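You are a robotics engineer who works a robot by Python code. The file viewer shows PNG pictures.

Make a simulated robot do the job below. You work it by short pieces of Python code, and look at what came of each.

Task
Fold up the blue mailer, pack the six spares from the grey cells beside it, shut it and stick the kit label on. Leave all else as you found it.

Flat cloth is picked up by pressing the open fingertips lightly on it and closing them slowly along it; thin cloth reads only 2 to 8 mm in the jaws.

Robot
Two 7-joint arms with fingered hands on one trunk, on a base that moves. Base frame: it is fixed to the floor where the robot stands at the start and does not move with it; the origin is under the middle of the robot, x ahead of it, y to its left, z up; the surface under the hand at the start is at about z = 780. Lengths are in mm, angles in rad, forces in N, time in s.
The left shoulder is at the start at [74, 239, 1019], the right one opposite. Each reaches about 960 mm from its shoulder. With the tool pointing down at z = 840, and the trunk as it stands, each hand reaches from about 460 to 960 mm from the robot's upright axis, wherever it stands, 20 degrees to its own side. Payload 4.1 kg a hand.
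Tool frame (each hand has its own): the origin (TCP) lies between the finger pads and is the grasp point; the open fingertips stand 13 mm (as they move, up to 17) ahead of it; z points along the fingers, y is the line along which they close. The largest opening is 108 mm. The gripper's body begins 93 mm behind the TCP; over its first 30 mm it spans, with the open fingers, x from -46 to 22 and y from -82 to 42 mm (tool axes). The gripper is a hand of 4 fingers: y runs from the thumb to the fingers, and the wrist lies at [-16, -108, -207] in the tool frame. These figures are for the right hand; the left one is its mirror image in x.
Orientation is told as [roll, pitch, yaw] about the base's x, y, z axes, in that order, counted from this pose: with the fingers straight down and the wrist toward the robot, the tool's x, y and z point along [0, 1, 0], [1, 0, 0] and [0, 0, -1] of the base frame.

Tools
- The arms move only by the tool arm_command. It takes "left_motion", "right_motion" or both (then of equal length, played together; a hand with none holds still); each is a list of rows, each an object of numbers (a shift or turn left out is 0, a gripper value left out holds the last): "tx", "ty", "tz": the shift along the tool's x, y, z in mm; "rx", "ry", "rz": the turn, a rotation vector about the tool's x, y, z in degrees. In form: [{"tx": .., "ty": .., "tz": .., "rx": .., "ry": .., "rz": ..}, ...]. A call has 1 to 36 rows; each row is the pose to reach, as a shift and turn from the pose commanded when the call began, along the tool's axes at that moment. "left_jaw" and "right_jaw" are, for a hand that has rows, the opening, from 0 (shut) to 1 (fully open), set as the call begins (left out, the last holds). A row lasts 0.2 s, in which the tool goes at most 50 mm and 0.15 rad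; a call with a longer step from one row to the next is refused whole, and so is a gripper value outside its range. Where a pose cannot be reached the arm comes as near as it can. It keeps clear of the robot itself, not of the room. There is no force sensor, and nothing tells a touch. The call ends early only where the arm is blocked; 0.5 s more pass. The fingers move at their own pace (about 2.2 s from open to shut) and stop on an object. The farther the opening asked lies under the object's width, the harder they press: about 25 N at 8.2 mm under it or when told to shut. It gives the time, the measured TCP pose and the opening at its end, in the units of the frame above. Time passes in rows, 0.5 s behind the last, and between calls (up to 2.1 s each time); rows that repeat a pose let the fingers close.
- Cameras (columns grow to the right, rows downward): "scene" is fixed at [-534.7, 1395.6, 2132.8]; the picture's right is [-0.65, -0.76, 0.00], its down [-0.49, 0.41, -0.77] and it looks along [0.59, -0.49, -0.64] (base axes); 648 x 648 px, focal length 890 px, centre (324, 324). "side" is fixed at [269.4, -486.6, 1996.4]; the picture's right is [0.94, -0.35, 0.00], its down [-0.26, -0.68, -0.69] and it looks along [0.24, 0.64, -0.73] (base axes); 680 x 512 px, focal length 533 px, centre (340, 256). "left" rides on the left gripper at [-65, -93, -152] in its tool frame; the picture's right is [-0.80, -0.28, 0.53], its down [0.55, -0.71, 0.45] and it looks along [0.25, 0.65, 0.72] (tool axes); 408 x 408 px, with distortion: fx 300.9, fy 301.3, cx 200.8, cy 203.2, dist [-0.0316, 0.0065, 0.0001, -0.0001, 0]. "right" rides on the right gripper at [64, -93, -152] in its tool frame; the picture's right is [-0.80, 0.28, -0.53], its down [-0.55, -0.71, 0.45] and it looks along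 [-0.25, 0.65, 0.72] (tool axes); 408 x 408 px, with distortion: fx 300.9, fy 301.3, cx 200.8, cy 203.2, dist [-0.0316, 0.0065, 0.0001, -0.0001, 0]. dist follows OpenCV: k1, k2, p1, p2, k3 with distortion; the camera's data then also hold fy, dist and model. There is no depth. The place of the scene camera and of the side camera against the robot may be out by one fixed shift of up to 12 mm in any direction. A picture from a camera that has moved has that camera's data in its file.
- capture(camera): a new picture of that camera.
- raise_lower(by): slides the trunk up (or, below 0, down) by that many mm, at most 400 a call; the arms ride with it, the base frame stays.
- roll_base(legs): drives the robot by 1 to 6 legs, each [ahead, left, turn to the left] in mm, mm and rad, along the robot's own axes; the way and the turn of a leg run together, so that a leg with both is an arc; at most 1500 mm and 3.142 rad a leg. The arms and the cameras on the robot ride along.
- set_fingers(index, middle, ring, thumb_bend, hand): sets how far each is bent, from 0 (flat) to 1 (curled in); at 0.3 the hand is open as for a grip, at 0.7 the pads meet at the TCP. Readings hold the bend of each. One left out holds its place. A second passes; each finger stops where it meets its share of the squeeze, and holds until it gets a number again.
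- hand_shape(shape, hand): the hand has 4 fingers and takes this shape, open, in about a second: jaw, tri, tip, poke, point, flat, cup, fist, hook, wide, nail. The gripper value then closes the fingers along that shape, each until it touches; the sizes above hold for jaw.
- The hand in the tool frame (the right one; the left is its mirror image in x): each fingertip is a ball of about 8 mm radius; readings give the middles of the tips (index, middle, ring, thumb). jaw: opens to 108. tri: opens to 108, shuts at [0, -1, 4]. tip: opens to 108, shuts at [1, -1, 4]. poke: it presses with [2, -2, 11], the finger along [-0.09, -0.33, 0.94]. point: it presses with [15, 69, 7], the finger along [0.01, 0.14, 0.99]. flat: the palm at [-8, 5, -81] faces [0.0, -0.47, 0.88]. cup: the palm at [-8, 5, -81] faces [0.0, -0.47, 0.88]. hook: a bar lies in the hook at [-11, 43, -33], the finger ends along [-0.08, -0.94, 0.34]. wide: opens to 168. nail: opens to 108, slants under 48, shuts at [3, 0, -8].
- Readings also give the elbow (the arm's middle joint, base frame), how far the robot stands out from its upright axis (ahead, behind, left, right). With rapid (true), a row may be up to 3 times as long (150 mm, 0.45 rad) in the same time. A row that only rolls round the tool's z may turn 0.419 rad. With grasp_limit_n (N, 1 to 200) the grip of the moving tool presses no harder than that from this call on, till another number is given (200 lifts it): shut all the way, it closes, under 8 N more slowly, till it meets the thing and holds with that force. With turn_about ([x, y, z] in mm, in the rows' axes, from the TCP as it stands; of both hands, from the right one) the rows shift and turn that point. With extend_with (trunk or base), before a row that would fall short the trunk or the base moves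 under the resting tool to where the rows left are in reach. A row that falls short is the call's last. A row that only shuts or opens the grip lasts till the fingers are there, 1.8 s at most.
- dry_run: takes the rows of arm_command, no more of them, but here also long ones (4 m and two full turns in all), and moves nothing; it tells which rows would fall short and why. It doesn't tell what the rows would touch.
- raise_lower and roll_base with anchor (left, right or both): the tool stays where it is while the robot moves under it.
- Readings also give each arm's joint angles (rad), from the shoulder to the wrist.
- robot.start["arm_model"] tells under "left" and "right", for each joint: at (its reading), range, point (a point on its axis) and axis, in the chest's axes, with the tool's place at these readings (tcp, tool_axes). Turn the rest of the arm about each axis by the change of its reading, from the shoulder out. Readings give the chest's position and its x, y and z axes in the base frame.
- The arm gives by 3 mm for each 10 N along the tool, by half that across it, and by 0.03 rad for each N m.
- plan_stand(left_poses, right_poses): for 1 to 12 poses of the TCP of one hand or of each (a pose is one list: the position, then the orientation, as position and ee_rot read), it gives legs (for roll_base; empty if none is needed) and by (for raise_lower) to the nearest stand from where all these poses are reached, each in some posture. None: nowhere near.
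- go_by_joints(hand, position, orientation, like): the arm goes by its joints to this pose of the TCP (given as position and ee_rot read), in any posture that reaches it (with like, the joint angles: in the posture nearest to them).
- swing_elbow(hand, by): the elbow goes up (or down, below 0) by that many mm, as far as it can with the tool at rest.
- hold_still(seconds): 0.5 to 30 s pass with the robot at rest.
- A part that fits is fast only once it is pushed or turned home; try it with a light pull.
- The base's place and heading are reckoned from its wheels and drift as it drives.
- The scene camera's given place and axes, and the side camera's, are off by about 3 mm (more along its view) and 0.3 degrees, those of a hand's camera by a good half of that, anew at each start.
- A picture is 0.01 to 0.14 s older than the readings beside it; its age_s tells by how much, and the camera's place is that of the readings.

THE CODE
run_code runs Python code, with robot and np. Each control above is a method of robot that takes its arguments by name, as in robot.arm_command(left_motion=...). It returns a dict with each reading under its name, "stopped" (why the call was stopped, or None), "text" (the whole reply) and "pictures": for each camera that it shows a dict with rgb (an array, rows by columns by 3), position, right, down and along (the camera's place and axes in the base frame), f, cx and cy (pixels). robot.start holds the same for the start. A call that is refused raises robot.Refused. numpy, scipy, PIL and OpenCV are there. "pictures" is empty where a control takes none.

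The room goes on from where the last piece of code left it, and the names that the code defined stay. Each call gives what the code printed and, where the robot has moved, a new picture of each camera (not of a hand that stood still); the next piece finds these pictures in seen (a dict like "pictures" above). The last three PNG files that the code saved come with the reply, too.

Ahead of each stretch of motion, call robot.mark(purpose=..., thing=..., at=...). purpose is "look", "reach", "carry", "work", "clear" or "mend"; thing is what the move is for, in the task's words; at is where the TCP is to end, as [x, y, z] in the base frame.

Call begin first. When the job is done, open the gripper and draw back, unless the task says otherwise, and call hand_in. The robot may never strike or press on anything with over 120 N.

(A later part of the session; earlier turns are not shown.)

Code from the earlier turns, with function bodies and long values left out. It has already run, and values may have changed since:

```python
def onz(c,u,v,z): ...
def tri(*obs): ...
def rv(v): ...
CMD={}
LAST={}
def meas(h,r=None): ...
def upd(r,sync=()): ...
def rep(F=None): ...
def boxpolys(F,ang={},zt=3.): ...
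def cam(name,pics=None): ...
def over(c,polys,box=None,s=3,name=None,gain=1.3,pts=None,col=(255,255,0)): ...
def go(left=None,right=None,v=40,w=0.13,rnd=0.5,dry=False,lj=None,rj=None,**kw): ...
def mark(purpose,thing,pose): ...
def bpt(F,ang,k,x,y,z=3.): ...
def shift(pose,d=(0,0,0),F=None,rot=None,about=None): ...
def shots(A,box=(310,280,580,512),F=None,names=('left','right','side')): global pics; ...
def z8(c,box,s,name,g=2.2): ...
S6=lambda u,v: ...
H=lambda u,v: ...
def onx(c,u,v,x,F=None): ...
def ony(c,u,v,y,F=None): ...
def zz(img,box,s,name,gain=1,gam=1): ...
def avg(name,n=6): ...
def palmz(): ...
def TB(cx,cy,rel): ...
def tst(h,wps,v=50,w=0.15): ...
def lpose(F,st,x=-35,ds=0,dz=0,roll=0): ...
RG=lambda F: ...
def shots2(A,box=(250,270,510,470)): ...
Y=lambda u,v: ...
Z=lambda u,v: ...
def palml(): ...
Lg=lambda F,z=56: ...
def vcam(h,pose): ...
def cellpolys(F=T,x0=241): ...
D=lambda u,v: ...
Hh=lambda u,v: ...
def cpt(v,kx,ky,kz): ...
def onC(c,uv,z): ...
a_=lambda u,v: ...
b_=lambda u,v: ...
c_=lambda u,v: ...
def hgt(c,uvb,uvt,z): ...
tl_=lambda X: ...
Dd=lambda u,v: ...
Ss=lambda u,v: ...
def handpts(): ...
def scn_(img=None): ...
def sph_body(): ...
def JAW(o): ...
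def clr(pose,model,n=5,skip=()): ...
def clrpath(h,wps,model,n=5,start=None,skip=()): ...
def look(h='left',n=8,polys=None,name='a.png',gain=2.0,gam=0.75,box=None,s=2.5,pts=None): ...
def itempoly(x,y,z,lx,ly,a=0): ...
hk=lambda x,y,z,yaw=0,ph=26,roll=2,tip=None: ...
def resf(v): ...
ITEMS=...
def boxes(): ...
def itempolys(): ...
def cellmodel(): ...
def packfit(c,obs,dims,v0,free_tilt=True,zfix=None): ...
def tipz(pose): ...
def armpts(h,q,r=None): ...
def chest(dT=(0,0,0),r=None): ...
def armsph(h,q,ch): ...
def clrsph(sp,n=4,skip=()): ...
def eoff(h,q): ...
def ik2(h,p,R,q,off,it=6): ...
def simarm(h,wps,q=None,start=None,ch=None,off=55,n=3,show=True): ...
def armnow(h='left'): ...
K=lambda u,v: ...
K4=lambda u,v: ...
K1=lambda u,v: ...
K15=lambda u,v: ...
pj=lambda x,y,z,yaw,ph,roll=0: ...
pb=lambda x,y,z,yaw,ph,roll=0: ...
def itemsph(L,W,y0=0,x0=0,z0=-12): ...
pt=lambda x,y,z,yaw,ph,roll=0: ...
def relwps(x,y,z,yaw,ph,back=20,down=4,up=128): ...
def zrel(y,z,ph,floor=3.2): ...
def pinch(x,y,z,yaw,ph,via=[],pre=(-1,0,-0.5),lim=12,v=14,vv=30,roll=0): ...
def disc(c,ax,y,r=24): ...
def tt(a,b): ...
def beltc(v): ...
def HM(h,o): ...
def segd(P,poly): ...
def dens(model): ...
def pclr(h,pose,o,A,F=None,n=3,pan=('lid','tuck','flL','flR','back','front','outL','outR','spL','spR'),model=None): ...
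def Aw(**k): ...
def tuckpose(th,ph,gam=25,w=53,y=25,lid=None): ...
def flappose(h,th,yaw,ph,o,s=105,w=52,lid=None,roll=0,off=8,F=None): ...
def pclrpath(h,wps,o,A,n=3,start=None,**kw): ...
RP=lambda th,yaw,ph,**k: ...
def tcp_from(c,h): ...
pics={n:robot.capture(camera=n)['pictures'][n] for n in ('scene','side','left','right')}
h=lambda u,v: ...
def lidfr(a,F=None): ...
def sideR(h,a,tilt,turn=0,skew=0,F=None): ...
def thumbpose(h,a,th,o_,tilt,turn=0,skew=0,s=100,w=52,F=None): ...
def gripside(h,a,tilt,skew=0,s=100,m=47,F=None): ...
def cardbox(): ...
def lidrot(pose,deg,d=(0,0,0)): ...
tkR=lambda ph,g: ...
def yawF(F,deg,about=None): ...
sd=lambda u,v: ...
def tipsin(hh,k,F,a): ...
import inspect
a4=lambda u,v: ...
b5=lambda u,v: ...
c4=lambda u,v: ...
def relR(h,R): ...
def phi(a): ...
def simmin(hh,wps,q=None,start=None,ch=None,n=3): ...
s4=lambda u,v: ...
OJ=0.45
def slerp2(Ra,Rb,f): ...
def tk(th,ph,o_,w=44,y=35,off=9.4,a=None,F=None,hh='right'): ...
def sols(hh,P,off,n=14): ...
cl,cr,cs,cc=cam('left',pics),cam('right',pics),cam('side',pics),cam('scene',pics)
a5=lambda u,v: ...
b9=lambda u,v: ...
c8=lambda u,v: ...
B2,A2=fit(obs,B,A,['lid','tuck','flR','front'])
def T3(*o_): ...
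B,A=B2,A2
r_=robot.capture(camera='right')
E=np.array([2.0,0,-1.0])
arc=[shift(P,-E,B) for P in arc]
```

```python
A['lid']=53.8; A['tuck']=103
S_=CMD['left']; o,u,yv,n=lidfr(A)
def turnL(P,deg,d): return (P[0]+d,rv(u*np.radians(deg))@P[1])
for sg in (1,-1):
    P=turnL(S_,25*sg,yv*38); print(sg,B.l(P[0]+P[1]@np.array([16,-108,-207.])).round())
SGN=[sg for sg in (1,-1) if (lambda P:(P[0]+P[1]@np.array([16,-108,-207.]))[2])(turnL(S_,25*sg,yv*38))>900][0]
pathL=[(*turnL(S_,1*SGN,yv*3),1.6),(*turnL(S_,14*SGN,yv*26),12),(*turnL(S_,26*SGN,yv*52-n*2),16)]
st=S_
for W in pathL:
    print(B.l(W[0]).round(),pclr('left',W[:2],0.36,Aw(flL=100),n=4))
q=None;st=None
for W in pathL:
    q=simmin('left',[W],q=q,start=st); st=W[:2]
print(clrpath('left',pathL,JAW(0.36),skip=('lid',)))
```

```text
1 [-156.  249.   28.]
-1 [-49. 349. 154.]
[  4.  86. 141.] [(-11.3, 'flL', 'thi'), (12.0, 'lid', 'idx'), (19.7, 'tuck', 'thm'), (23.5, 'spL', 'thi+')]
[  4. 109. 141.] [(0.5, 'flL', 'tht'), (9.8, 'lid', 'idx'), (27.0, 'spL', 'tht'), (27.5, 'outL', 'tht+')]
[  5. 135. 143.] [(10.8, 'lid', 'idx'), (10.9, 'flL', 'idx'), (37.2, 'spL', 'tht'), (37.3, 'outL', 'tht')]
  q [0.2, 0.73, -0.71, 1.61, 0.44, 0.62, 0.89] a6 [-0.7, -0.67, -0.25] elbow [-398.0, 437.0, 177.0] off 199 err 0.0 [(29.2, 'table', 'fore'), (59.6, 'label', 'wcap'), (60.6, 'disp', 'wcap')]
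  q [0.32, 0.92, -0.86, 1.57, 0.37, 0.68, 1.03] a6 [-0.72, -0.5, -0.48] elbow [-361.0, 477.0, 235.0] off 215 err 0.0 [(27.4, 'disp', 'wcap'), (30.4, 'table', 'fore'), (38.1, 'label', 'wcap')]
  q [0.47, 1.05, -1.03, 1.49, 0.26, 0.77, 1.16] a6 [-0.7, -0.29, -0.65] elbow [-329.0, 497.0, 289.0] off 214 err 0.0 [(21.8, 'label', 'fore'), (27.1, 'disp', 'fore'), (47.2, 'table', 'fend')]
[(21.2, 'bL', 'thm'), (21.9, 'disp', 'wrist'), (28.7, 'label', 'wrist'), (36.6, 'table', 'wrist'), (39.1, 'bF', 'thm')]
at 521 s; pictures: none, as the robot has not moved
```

```python
def exL(P,turn,tilt,dy,up=0,du=0): return (P[0]+yv*dy-n*up+u*du,rv(u*np.radians(-turn))@rv(n*np.radians(tilt))@P[1])
for sg in (1,-1):
    P=exL(S_,0,20*sg,0); print(sg,B.l(P[0]+P[1]@np.array([16,-108,-207.])).round())
TS=[sg for sg in (1,-1) if (lambda P:(P[0]+P[1]@np.array([16,-108,-207.]))[2])(exL(S_,0,20*sg,0))>890][0]
for (t2,l2,t3,l3) in ((10,10,18,22),(14,14,24,26),(6,12,10,28)):
    pathL=[(*exL(S_,0.5,0.5*TS,2.5),1.3),(*exL(S_,t2,l2*TS,27),12),(*exL(S_,t3,l3*TS,50,3),16)]
    print('--',t2,l2,t3,l3)
    for W in pathL[1:]: print(B.l(W[0]).round(),pclr('left',W[:2],0.36,Aw(flL=100),n=4))
    print(pclrpath('left',pathL,0.36,Aw(flL=100),pan=('tuck','lid','spL','front')))
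    simmin('left',pathL); print(clrpath('left',pathL,JAW(0.36),skip=('lid',),n=3))
```

```text
1 [-57. 284.  37.]
-1 [-159.  251.  124.]
-- 10 10 18 22
[  4. 110. 141.] [(0.5, 'flL', 'tht'), (10.4, 'lid', 'idx'), (26.7, 'spL', 'tht'), (27.4, 'outL', 'tht')]
[  6. 133. 144.] [(12.2, 'lid', 'idx'), (12.3, 'flL', 'idx'), (35.3, 'spL', 'tht'), (35.4, 'outL', 'tht')]
[(10.7, 'lid', 'idx'), (16.8, 'tuck', 'thm'), (23.1, 'spL', 'thi+')]
  q [0.14, 0.91, -0.61, 1.83, 0.29, 0.22, 0.78] a6 [-0.66, -0.57, -0.49] elbow [-418.0, 491.0, 220.0] off 239 err 0.0 [(29.2, 'table', 'fore'), (49.9, 'label', 'wcap'), (50.7, 'disp', 'wcap')]
[(21.2, 'bL', 'thm'), (36.6, 'table', 'wrist'), (39.1, 'bF', 'thm')]
-- 14 14 24 26
[  4. 110. 141.] [(2.7, 'flL', 'tht'), (9.3, 'lid', 'idx'), (26.9, 'spL', 'tht'), (27.3, 'outL', 'tht')]
[  6. 133. 144.] [(9.4, 'lid', 'idx'), (9.5, 'flL', 'idx'), (36.4, 'tuck', 'dip'), (37.7, 'outL', 'tht')]
[(9.1, 'lid', 'idx'), (16.8, 'tuck', 'thm'), (23.1, 'spL', 'thi+')]
  q [0.17, 0.96, -0.65, 1.86, 0.25, 0.15, 0.77] a6 [-0.66, -0.5, -0.57] elbow [-408.0, 502.0, 237.0] off 248 err 0.0 [(29.2, 'table', 'fore'), (53.9, 'disp', 'wcap'), (54.9, 'label', 'wcap')]
[(21.2, 'bL', 'thm'), (36.6, 'table', 'wrist'), (39.1, 'bF', 'thm')]
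-- 6 12 10 28
[  4. 110. 141.] [(-1.2, 'flL', 'tht'), (11.1, 'lid', 'idx'), (26.6, 'spL', 'tht'), (26.9, 'outL', 'tht+')]
[  6. 133. 144.] [(15.1, 'lid', 'idx'), (15.2, 'flL', 'idx'), (33.3, 'spL', 'tht'), (33.4, 'outL', 'tht')]
[(11.4, 'lid', 'idx'), (16.8, 'tuck', 'thm'), (23.1, 'spL', 'thi+')]
  q [0.01, 0.7, -0.43, 1.9, 0.26, 0.06, 0.65] a6 [-0.58, -0.73, -0.37] elbow [-464.0, 445.0, 162.0] off 210 err 0.0 [(29.2, 'table', 'fore'), (56.8, 'label', 'wcap'), (59.4, 'disp', 'wcap')]
[(21.2, 'bL', 'thm'), (36.6, 'table', 'wrist'), (39.1, 'bF', 'thm')]
at 521 s; pictures: none, as the robot has not moved
```

```python
pathL=[(*exL(S_,0.3,0.3*TS,2.5),1.3),(*exL(S_,10,10*TS,27),12),(*exL(S_,18,21*TS,52,3),16)]
mark('clear','left lid flap of the mailer',pathL[-1])
go(left=pathL,lj=0.36,w=0.1)
A['flL']=100
rep(B); print(tipsin('right','lid',B,A),tipsin('right','tuck',B,A))
shots(A,box=(250,220,450,420))
```

```text
t 524.2 stopped None base [-7.5, 71.5, 0.173] chest z 1242.5
left tcp [  5.8 138.  144.5] err [0.3 2.6 1. ] [-0.1  0.  -0.2] gap 39.0 bend [0.56, 0.56, 0.56, 0.56] 
   tips [[15.6, 122.0, 165.2], [29.0, 132.1, 159.9], [42.4, 145.8, 158.5], [-6.9, 145.3, 120.6]] 
   q [0.143, 0.932, -0.623, 1.824, 0.302, 0.253, 0.794]
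right tcp [-28.4  33.8 157.6] err [-1.8  1.2 -0.2] [-0.3 -0.1 -0.1] gap 48.6 bend [0.52, 0.52, 0.55, 0.52] 
   tips [[4.1, 42.4, 158.9], [4.3, 24.3, 159.2], [-1.2, 5.8, 163.0], [-61.3, 31.3, 149.0]] 
   q [0.737, 0.014, -0.97, 1.752, -0.084, -1.681, 1.058]
[[112.4, 42.4, -8.4], [112.5, 24.3, -8.8], [119.1, 5.8, -8.1], [156.0, 31.3, 41.3]] [[155.7, 42.4, 43.0], [155.3, 24.3, 43.0], [154.5, 5.8, 36.4], [194.3, 31.3, -10.6]]
at 524 s; pictures: scene, left, side, a.png, b.png, c.png
```

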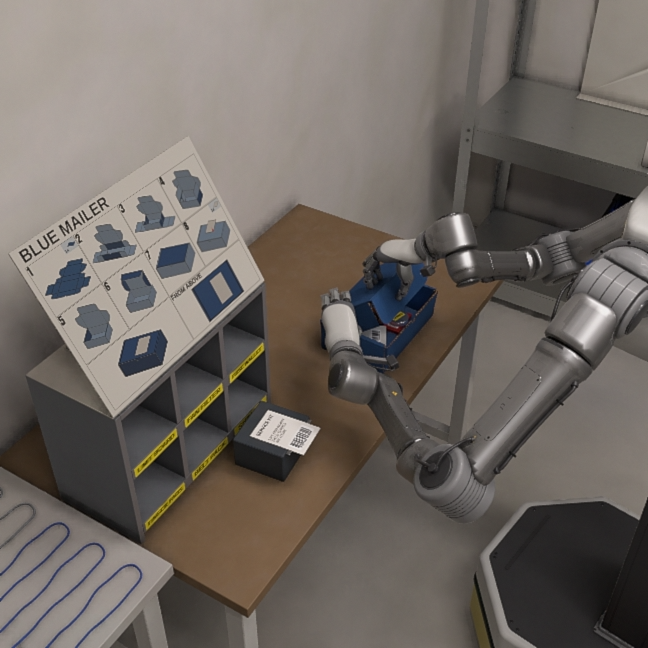

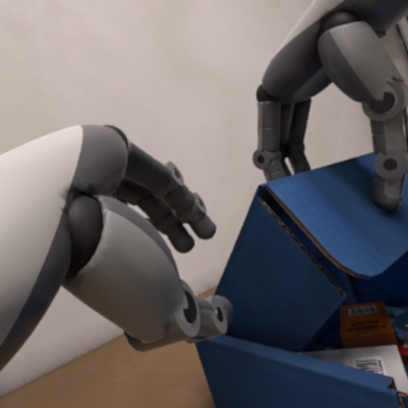

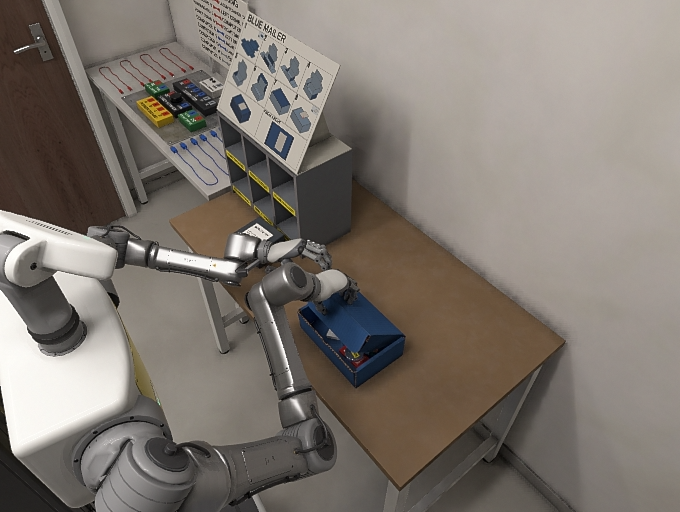

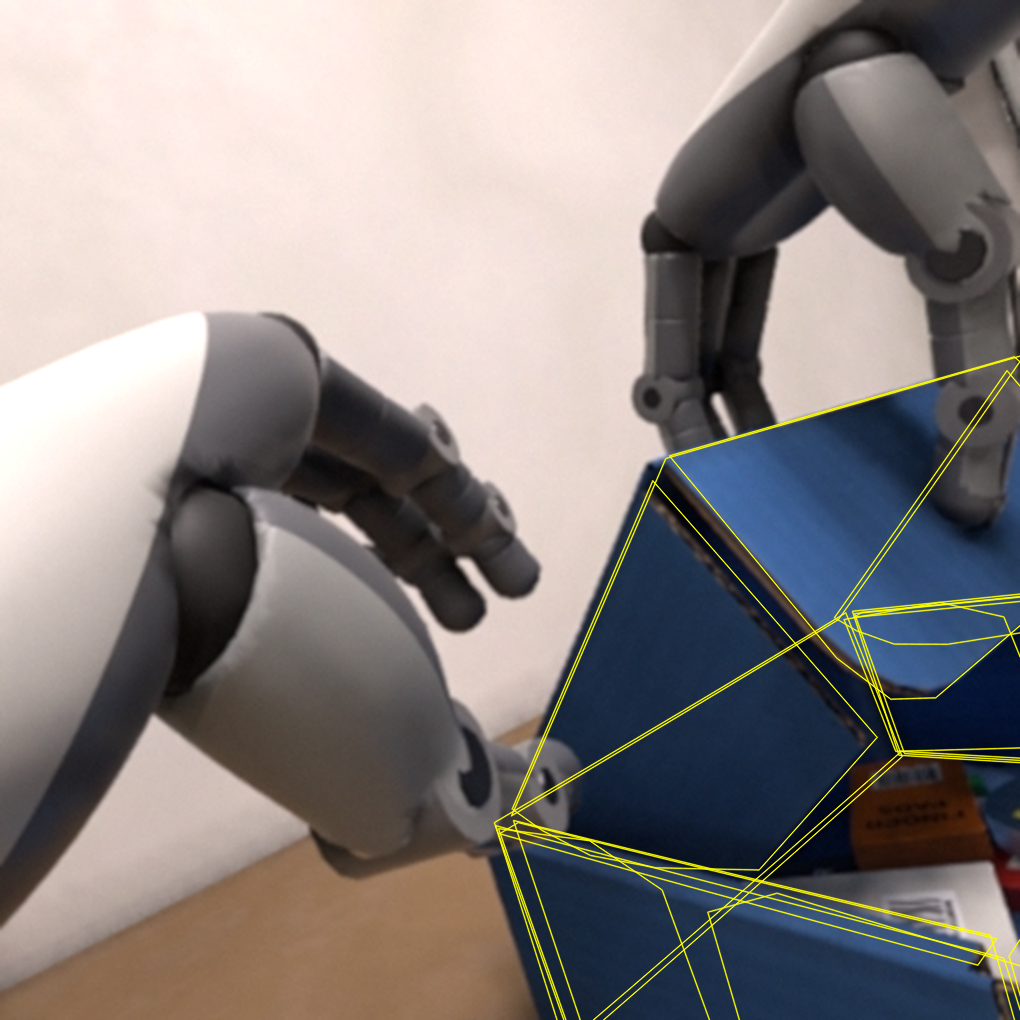

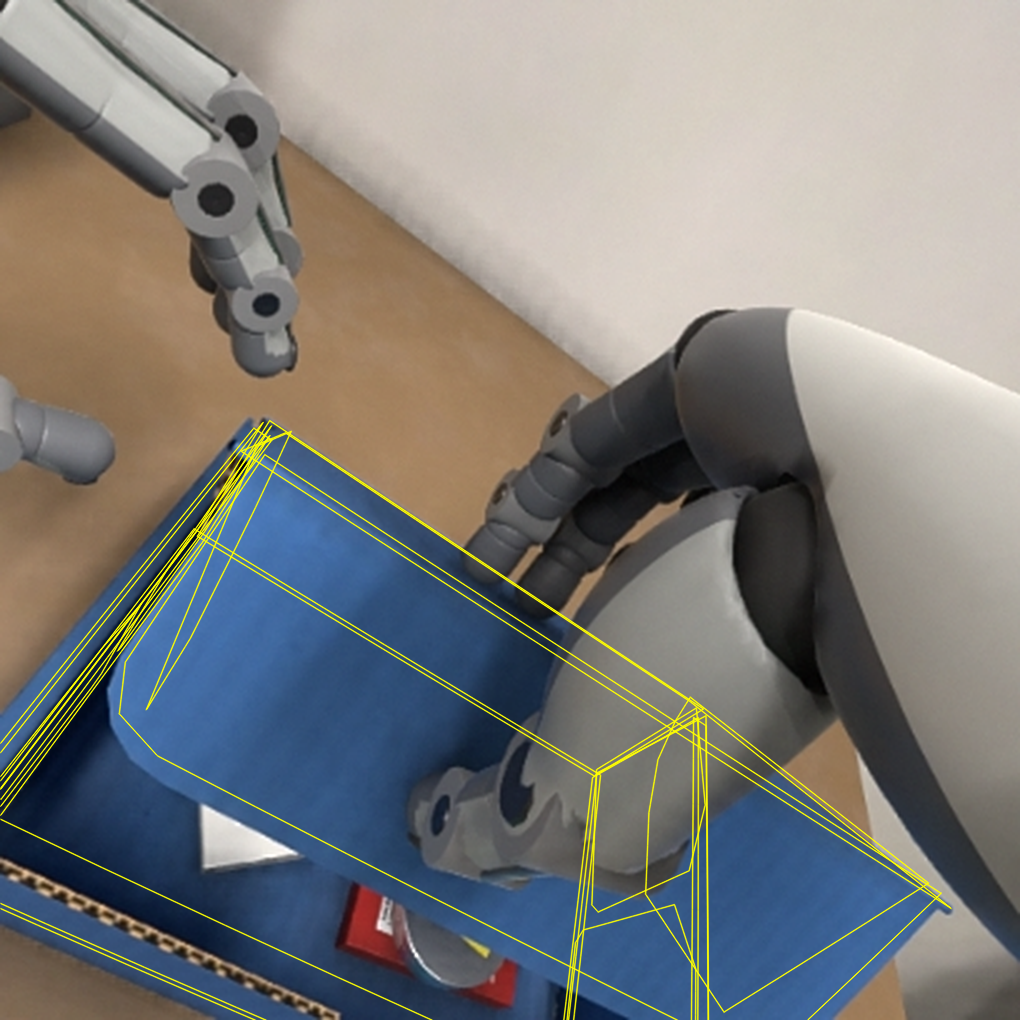

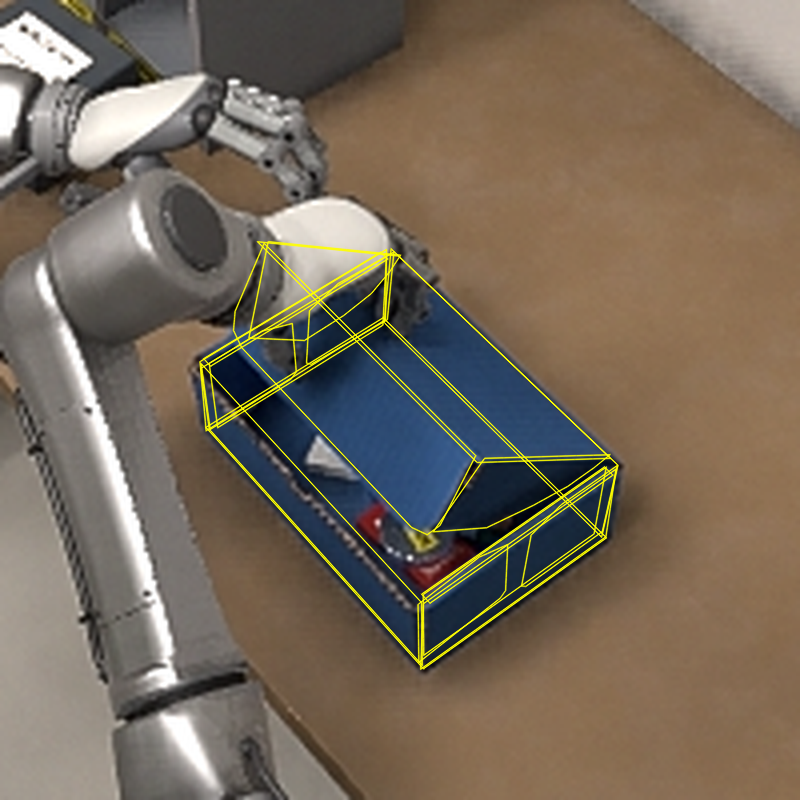

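```python
cl,cr,cs,cc=cam('left',pics),cam('right',pics),cam('side',pics),cam('scene',pics)
ac=Aw(lid=94,tuck=90,flL=103,flR=100)
PP={k:v for k,v in boxpolys(B,ac).items() if k in('flL','flR','tuck')}
im=avg('left',4); im=im['rgb'] if isinstance(im,dict) else im
c2=dict(cl); c2['rgb']=(np.clip(im/255*1.8,0,1)**0.65*255).astype(np.uint8)
over(c2,PP,(290,270,408,408),7,'a.png',gain=1)
over(cr,PP,(0,260,260,408),4,'b.png')
over(cc,PP,(320,250,450,380),8,'c.png');
for nm,uv,z in (('white',(203,866),14),('red',(337,945),18),('red',(507,1003),18)): print(nm,B.l(onz(cr,*h(*uv),780+z)).round())
```

```text
white [-48.  50.  14.]
red [-53.  -4.  18.]
red [-46. -76.  18.]
at 524 s; pictures: a.png, b.png, c.png
```

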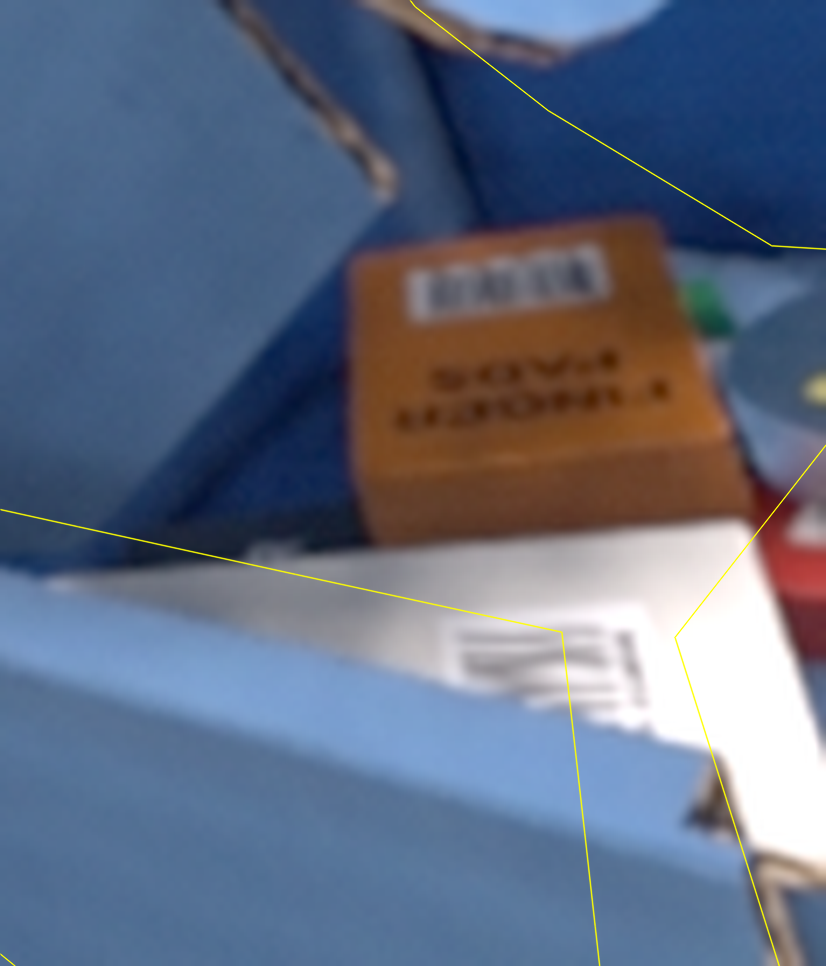

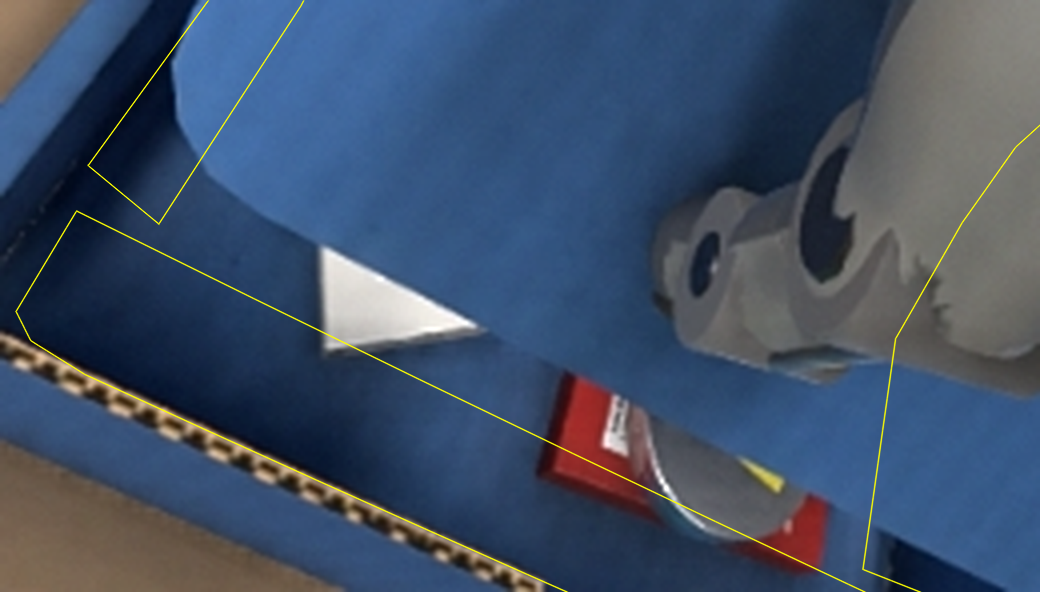

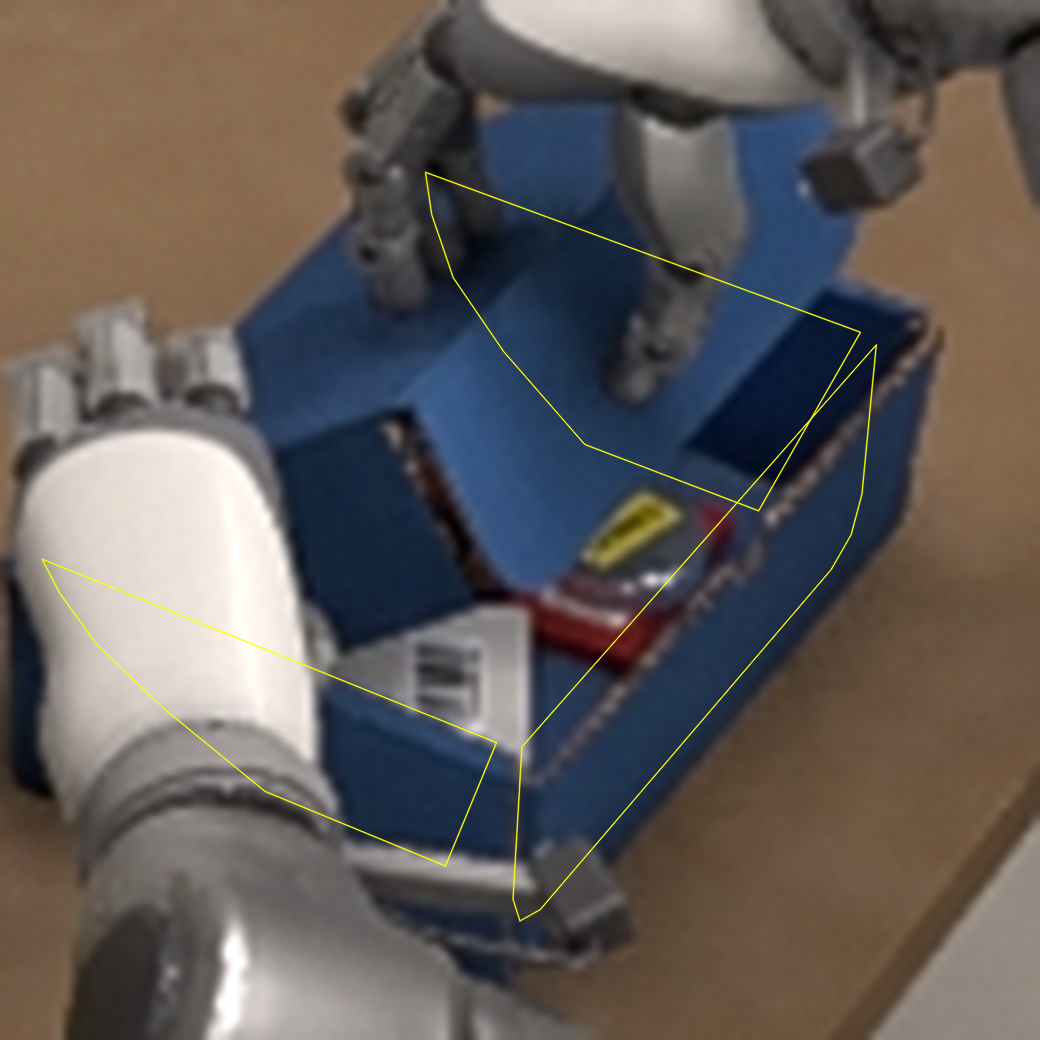

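```python
SR=CMD['right']
WR=[lidrot(SR,d) for d in (6,12,18.5)]
simmin('right',WR)
a=Aw(lid=A['lid']+18.5,tuck=101); print(phi(a),B.l(bpt(B,a,'tuck',385,0,1.4)),pclr('right',shift(WR[-1],(-2,1,0),B),OJ,a,n=3,pan=('front','spL','spR')))
mark('work','lid of the mailer',WR[-1])
go(right=WR,v=11,w=0.07)
A=a
rep(B); print(tipsin('right','lid',B,A),tipsin('right','tuck',B,A))
shots(A,box=(250,220,450,420))
```

```text
q [0.6, 0.11, -1.19, 1.74, -0.49, -1.45, 1.27] a6 [-0.41, 0.29, -0.87] elbow [-360.0, -279.0, 151.0] off 152 err 0.0 [(172.5, 'bF', 'fore'), (176.4, 'table', 'fend'), (189.5, 'bL', 'fore')]
21.700000000000003 [-72.72702332   0.          65.22248446] [(12.4, 'front', 'tht'), (73.6, 'spL', 'tht'), (119.3, 'spR', 'rng')]
t 526.4 stopped None base [-7.5, 71.5, 0.173] chest z 1243.3
left tcp [  5.9 137.7 144.5] err [0.4 2.4 1. ] [-0.2  0.1 -0.3] gap 39.0 bend [0.56, 0.56, 0.56, 0.56] 
   tips [[15.6, 121.8, 165.2], [29.1, 131.8, 159.9], [42.4, 145.5, 158.4], [-6.8, 145.1, 120.6]] 
   q [0.143, 0.93, -0.625, 1.82, 0.302, 0.257, 0.792]
right tcp [-46.   34.  119.1] err [-0.4  1.4  0.6] [0.1 0.2 0.2] gap 48.8 bend [0.52, 0.52, 0.55, 0.51] 
   tips [[-16.5, 42.0, 130.6], [-15.4, 24.6, 130.8], [-21.7, 6.0, 132.5], [-74.5, 31.5, 100.7]] 
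   q [0.6, 0.106, -1.192, 1.749, -0.482, -1.452, 1.272]
[[112.6, 42.0, -9.7], [111.6, 24.6, -10.3], [118.1, 6.0, -9.6], [155.4, 31.5, 39.5]] [[152.9, 42.0, 43.1], [152.4, 24.6, 44.2], [151.9, 6.0, 37.7], [193.0, 31.5, -8.3]]
at 526 s; pictures: scene, right, side, a.png, b.png, c.png
```

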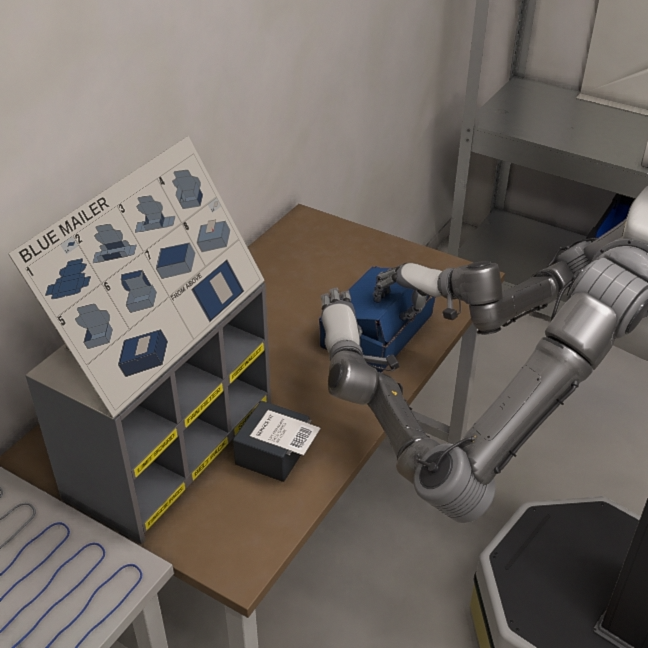

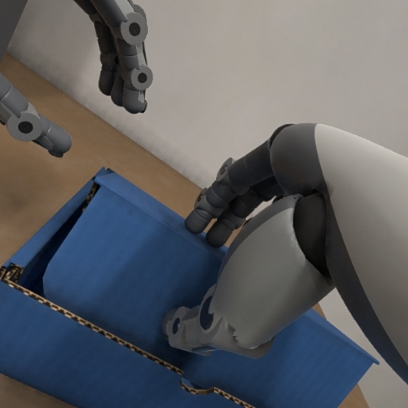

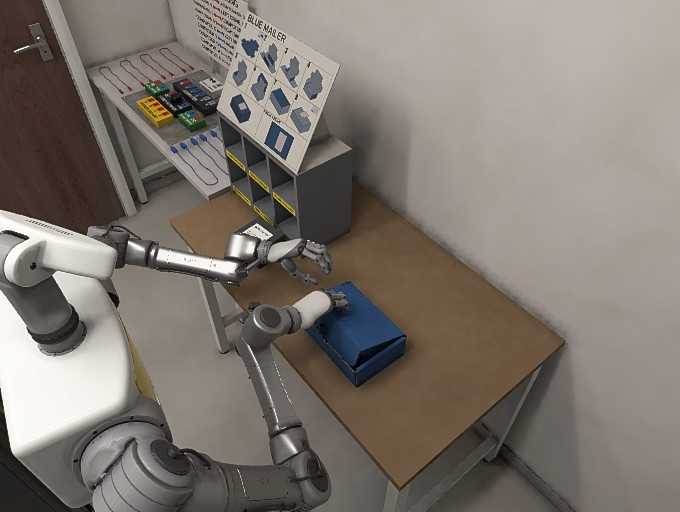

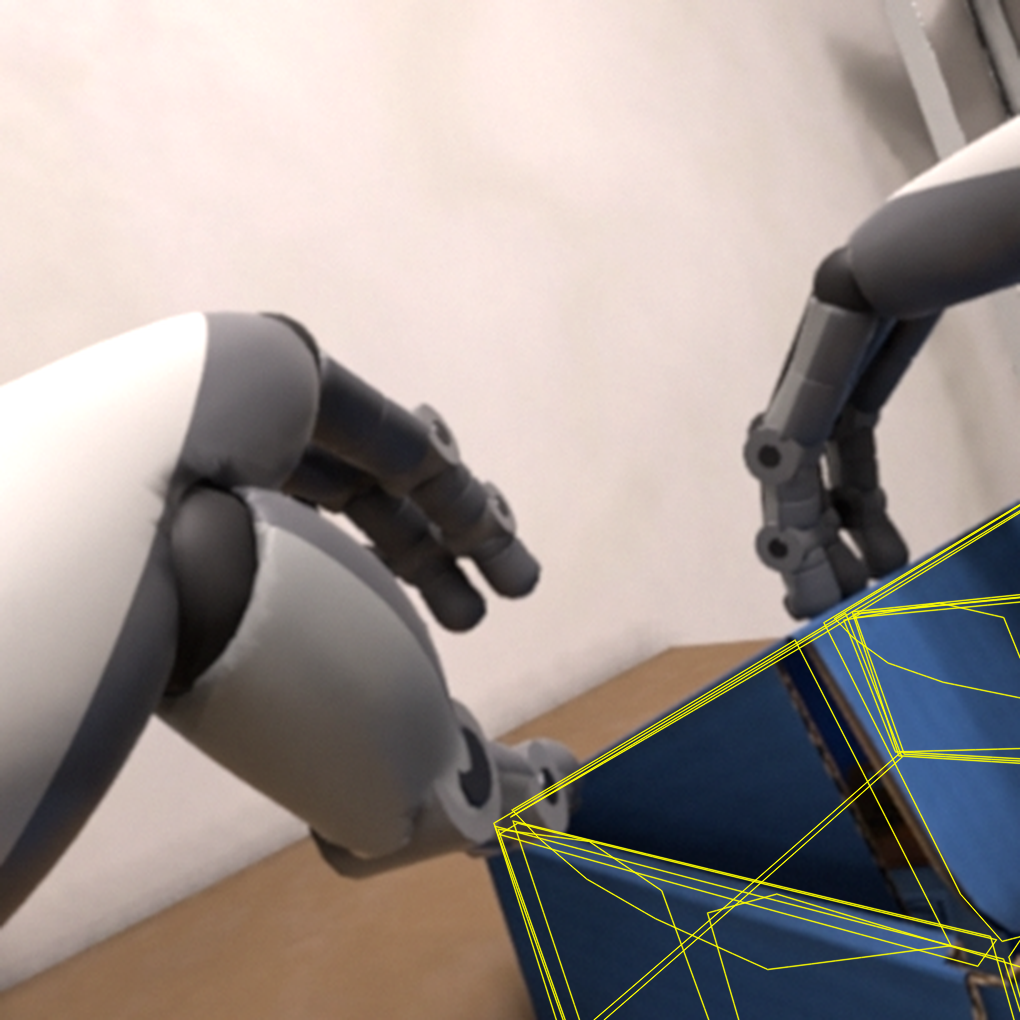

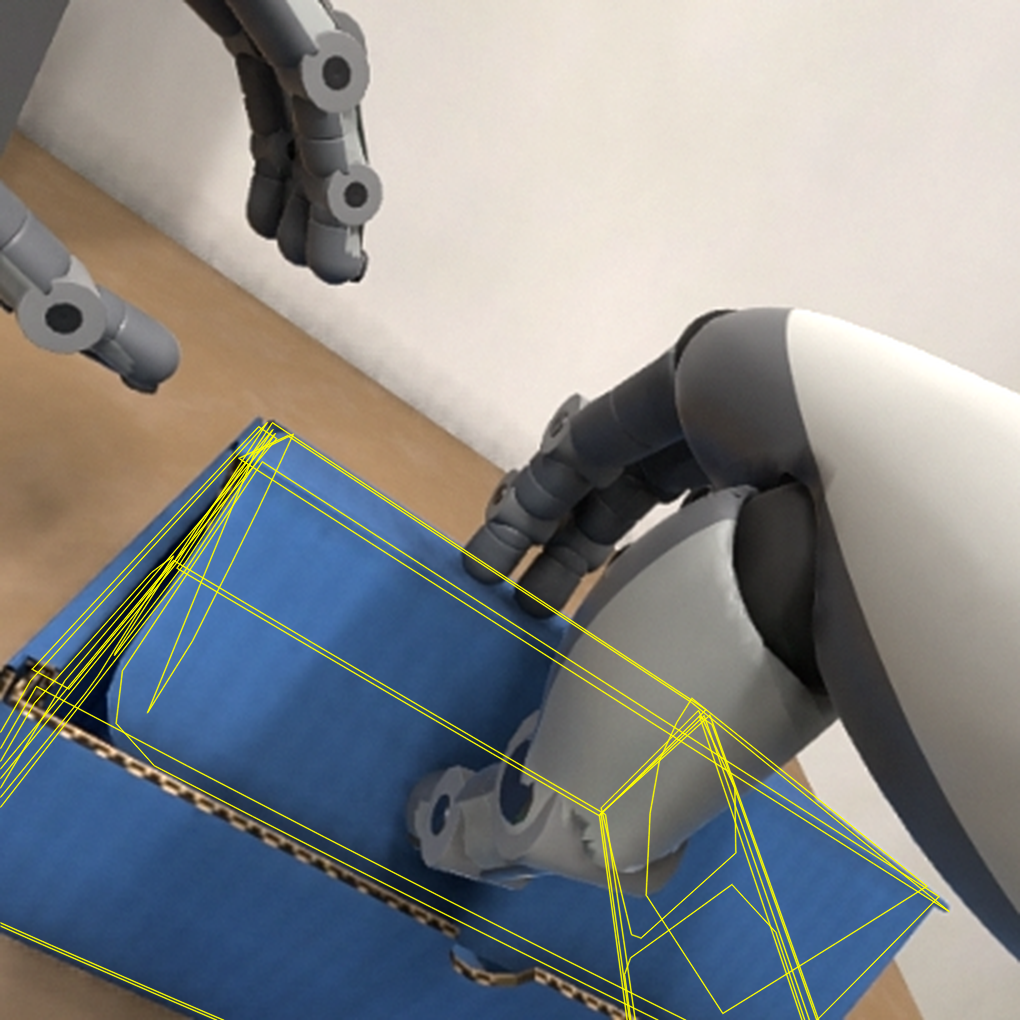

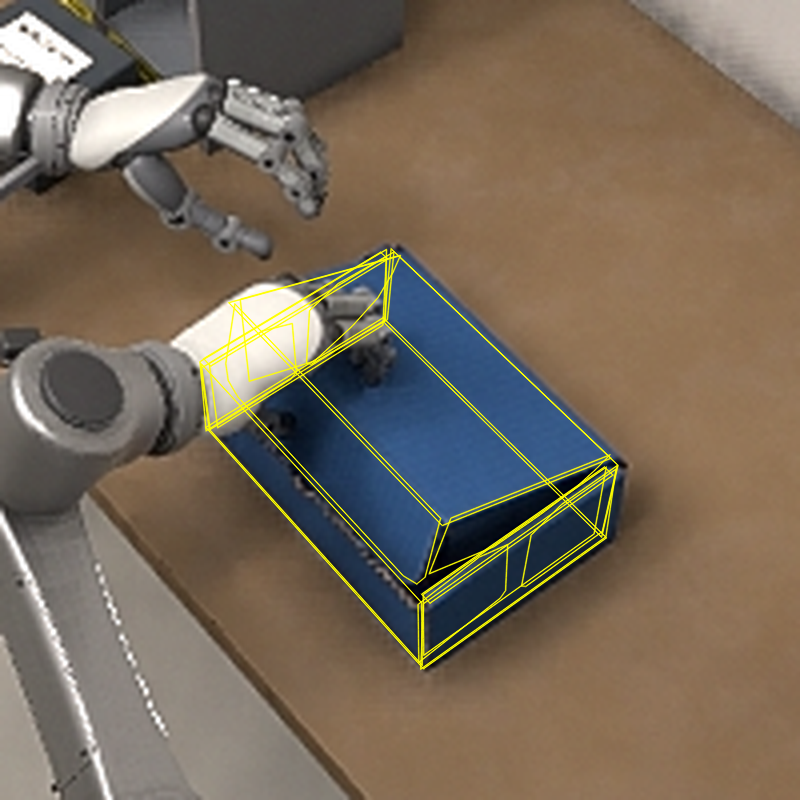

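```python
mark('work','lid of the mailer',CMD['right'])
r=upd(robot.set_fingers(thumb_bend=0.22,hand='right'))
rep(B)
p_,R_=meas('right'); tips=np.array(LAST['r']['right_fingertips']); ft=tips[:2].mean(0)
X0=CMD['right'][0]+CMD['right'][1]@ft
def pressP(d,dp,dz=0):
    o,u,yv,n=lidfr(A); Xd=shift((X0,np.eye(3)),rot=(0,-d,0),F=B,about=o)[0]+np.array([0,0,dz])
    R=rv(B.R@np.radians([0,-dp,0]))@CMD['right'][1]; return Xd-R@ft,R
WR=[pressP(7,-2),pressP(14,-4),pressP(20,-6),pressP(23.5,-7)]
for W in WR: print(B.l(W[0]+W[1]@tips[3]).round(),B.l(W[0]+W[1]@tips[0]).round(),B.l(W[0]+W[1]@tips[2]).round())
simmin('right',WR)
mark('work','lid of the mailer',WR[-1])
go(right=[(*WR[0],11),(*WR[1],11),(*WR[2],9),(*WR[3],5)],w=0.07)
A['lid']=94; A['tuck']=85
rep(B)
shots(A,box=(250,220,450,420))
```

```text
t 527.3 stopped None base [-7.5, 71.5, 0.173] chest z 1243.3
left tcp [  5.9 137.8 144.4] err [0.4 2.5 0.9] [-0.2  0.1 -0.3] gap 39.0 bend [0.56, 0.56, 0.56, 0.56] 
   tips [[15.6, 121.9, 165.1], [29.1, 131.9, 159.8], [42.5, 145.6, 158.3], [-6.8, 145.2, 120.5]] 
   q [0.143, 0.93, -0.625, 1.822, 0.302, 0.255, 0.792]
right tcp [-45.6  34.  118.6] err [0.  1.4 0.1] [0.1 0.2 0.2] gap 86.6 bend [0.52, 0.52, 0.56, 0.31] 
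   tips [[-15.5, 42.5, 130.1], [-16.0, 24.2, 129.4], [-21.3, 5.9, 132.0], [-106.3, 25.3, 88.3]] 
   q [0.599, 0.106, -1.192, 1.749, -0.483, -1.45, 1.272]
[-113.   24.   79.] [-21.  41. 118.] [-27.   4. 120.]
[-118.   24.   69.] [-25.  41. 104.] [-30.   4. 107.]
[-121.   24.   60.] [-26.  41.  93.] [-32.   5.  95.]
[-122.   24.   55.] [-27.  41.  86.] [-33.   4.  89.]
  q [0.57, 0.1, -1.19, 1.71, -0.4, -1.45, 1.26] a6 [-0.51, 0.3, -0.81] elbow [-371.0, -276.0, 144.0] off 142 err 0.0 [(167.2, 'table', 'fend'), (168.1, 'bF', 'fore'), (185.2, 'bL', 'fore')]
t 529.3 stopped None base [-7.5, 71.5, 0.173] chest z 1243.3
left tcp [  5.7 138.  144.5] err [0.1 2.7 1. ] [-0.2  0.1 -0.3] gap 39.0 bend [0.56, 0.56, 0.56, 0.56] 
   tips [[15.4, 122.1, 165.2], [28.8, 132.1, 159.9], [42.2, 145.8, 158.4], [-7.1, 145.4, 120.6]] 
   q [0.143, 0.93, -0.625, 1.82, 0.302, 0.255, 0.792]
right tcp [-57.2  33.5  77.1] err [ 1.2  0.9 -1. ] [ 0.1 -0.3 -0.1] gap 86.4 bend [0.53, 0.51, 0.56, 0.31] 
   tips [[-26.5, 41.7, 84.0], [-23.7, 24.3, 85.9], [-31.6, 5.3, 87.7], [-121.9, 25.3, 52.6]] 
   q [0.555, 0.091, -1.183, 1.712, -0.419, -1.445, 1.257]
at 529 s; pictures: scene, right, side, a.png, b.png, c.png
```

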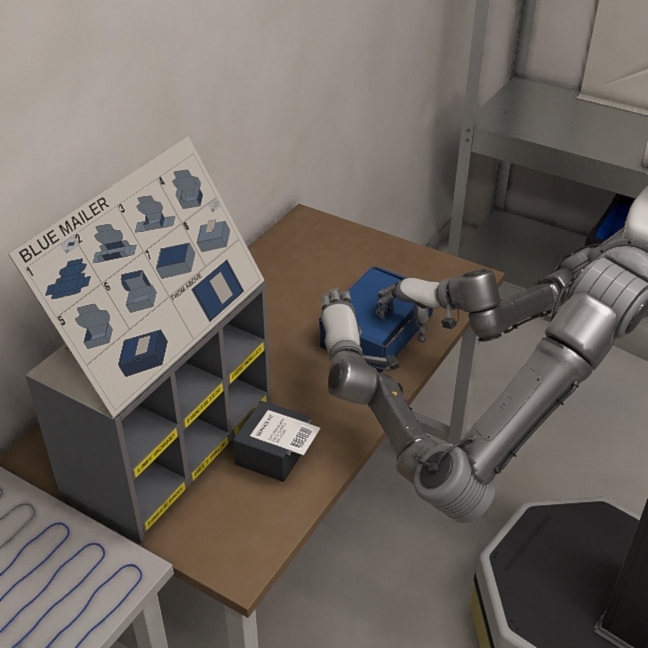

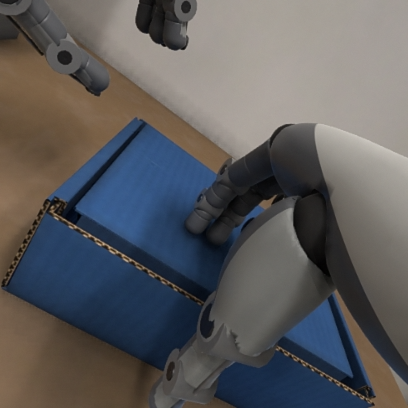

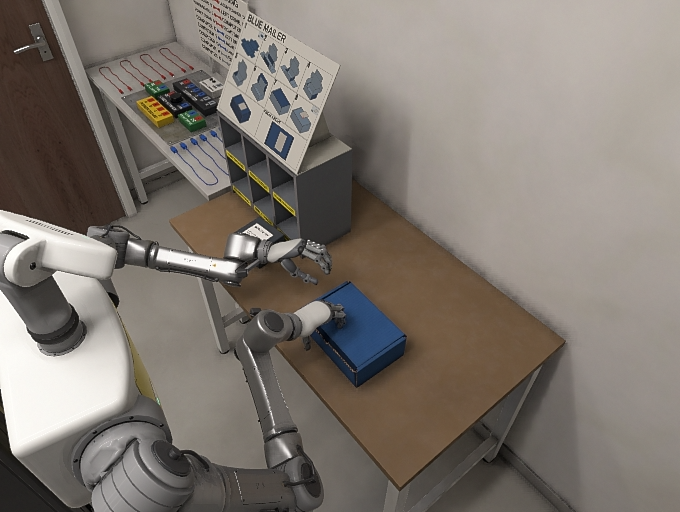

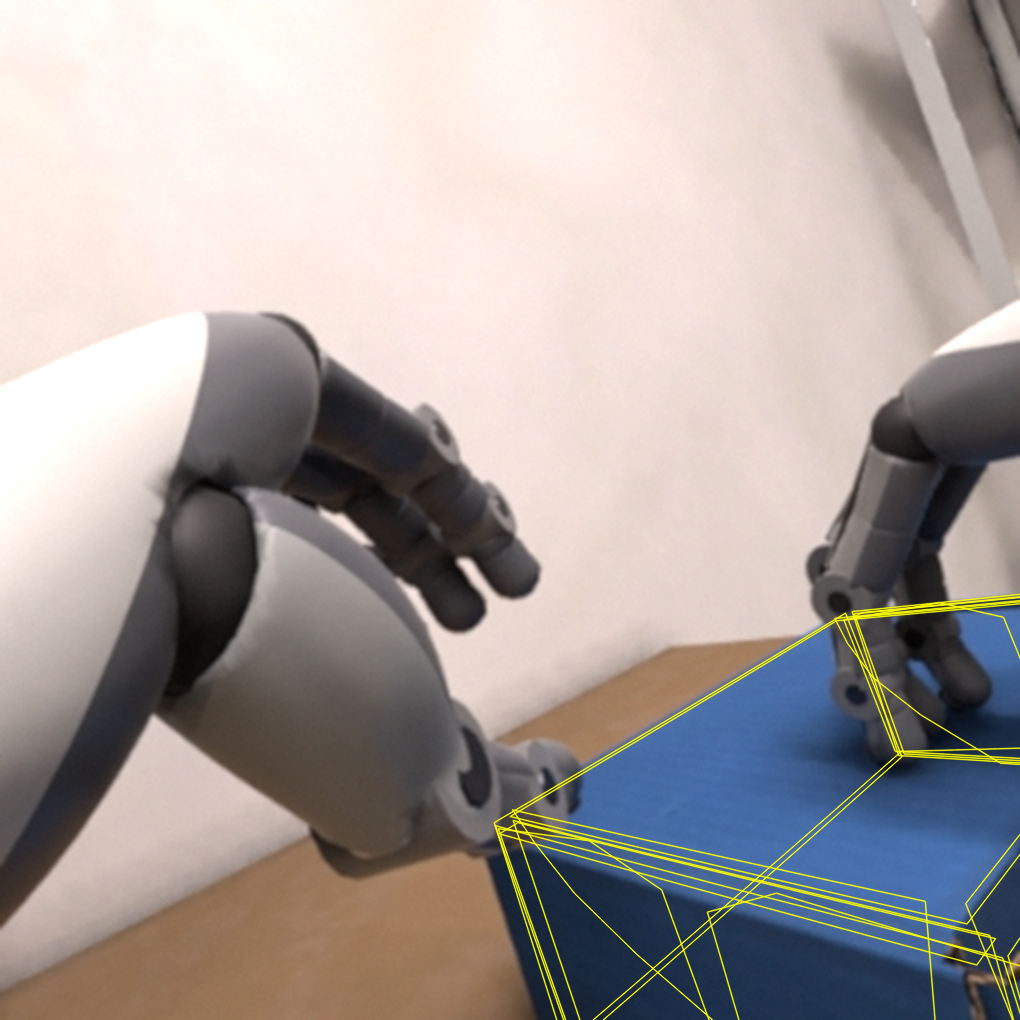

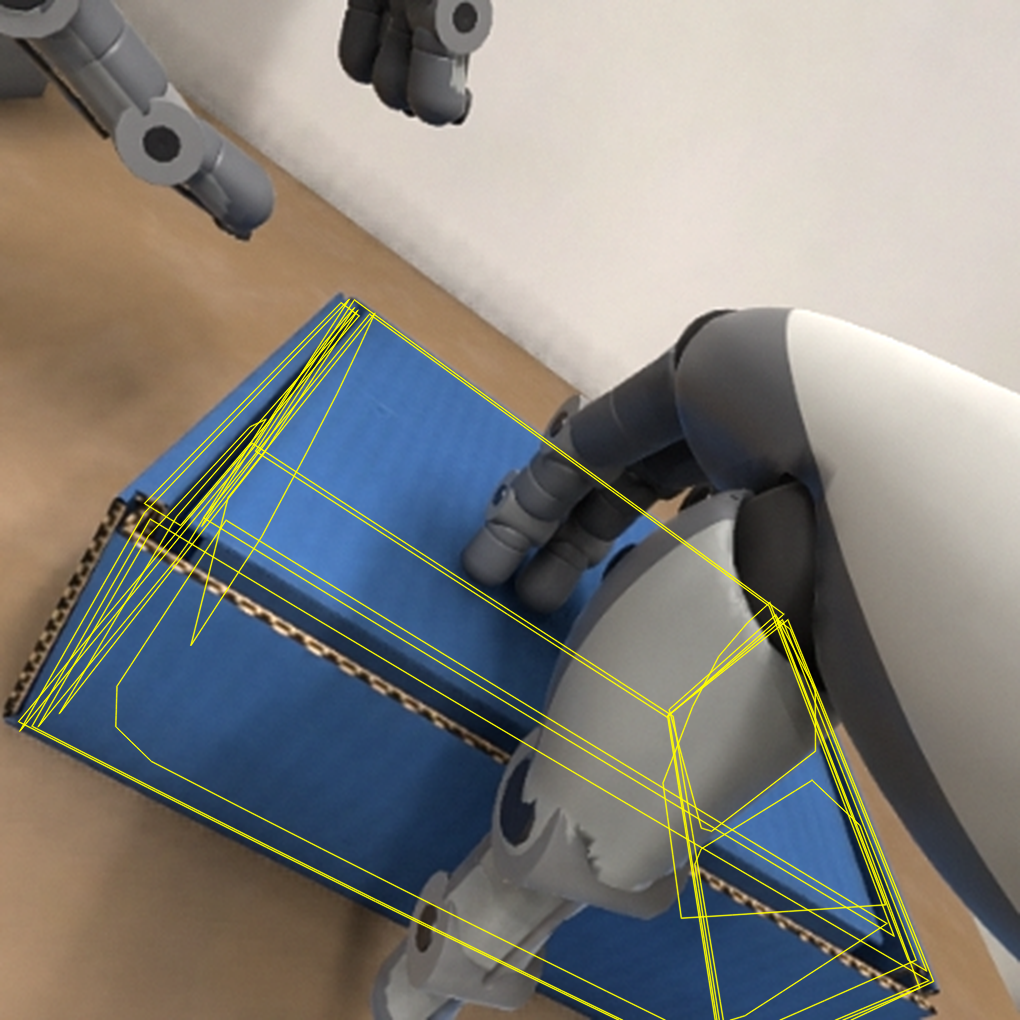

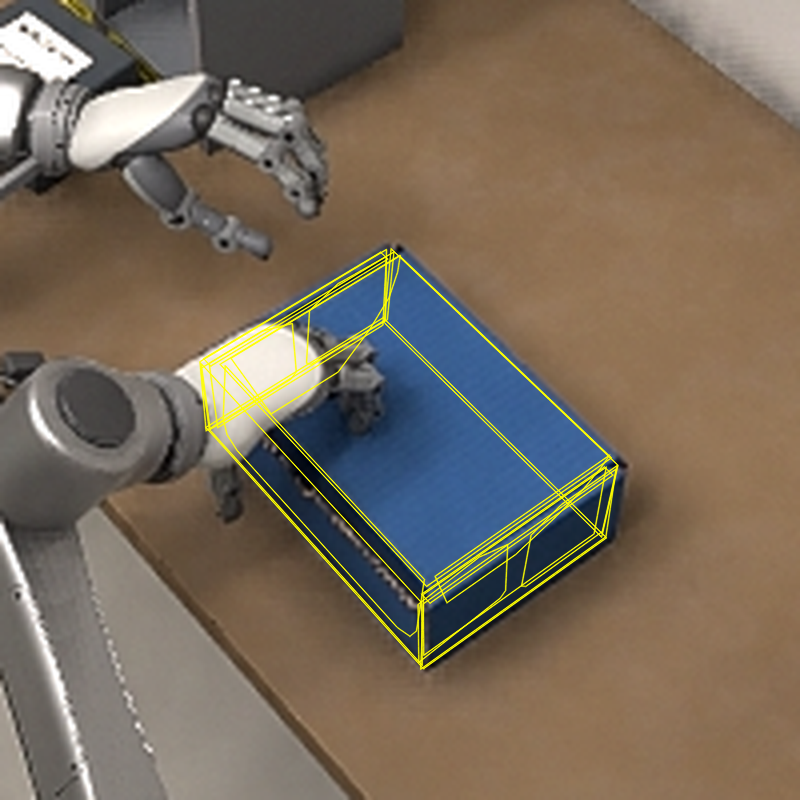

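```python
P=shift(CMD['right'],(4,0,30),B)
mark('clear','lid of the mailer',P)
go(right=[(*P,9)])
rep(B)
shots(None,box=(250,220,450,420))
```

```text
t 530.8 stopped None base [-7.5, 71.5, 0.173] chest z 1243.1
left tcp [  6.  137.9 144.4] err [0.5 2.6 0.9] [-0.2  0.1 -0.3] gap 39.0 bend [0.56, 0.56, 0.56, 0.56] 
   tips [[15.7, 121.9, 165.1], [29.2, 132.0, 159.8], [42.6, 145.7, 158.3], [-6.7, 145.3, 120.5]] 
   q [0.143, 0.93, -0.625, 1.822, 0.302, 0.255, 0.792]
right tcp [-53.3  32.9 108. ] err [ 1.1  0.3 -0.1] [-0.  -0.1 -0.2] gap 85.5 bend [0.53, 0.52, 0.56, 0.35] 
   tips [[-22.5, 41.1, 114.8], [-22.0, 24.0, 115.6], [-27.7, 4.7, 118.5], [-117.5, 25.3, 85.1]] 
   q [0.593, 0.084, -1.154, 1.763, -0.377, -1.508, 1.213]
at 531 s; pictures: scene, right, side, a.png, b.png, c.png
```

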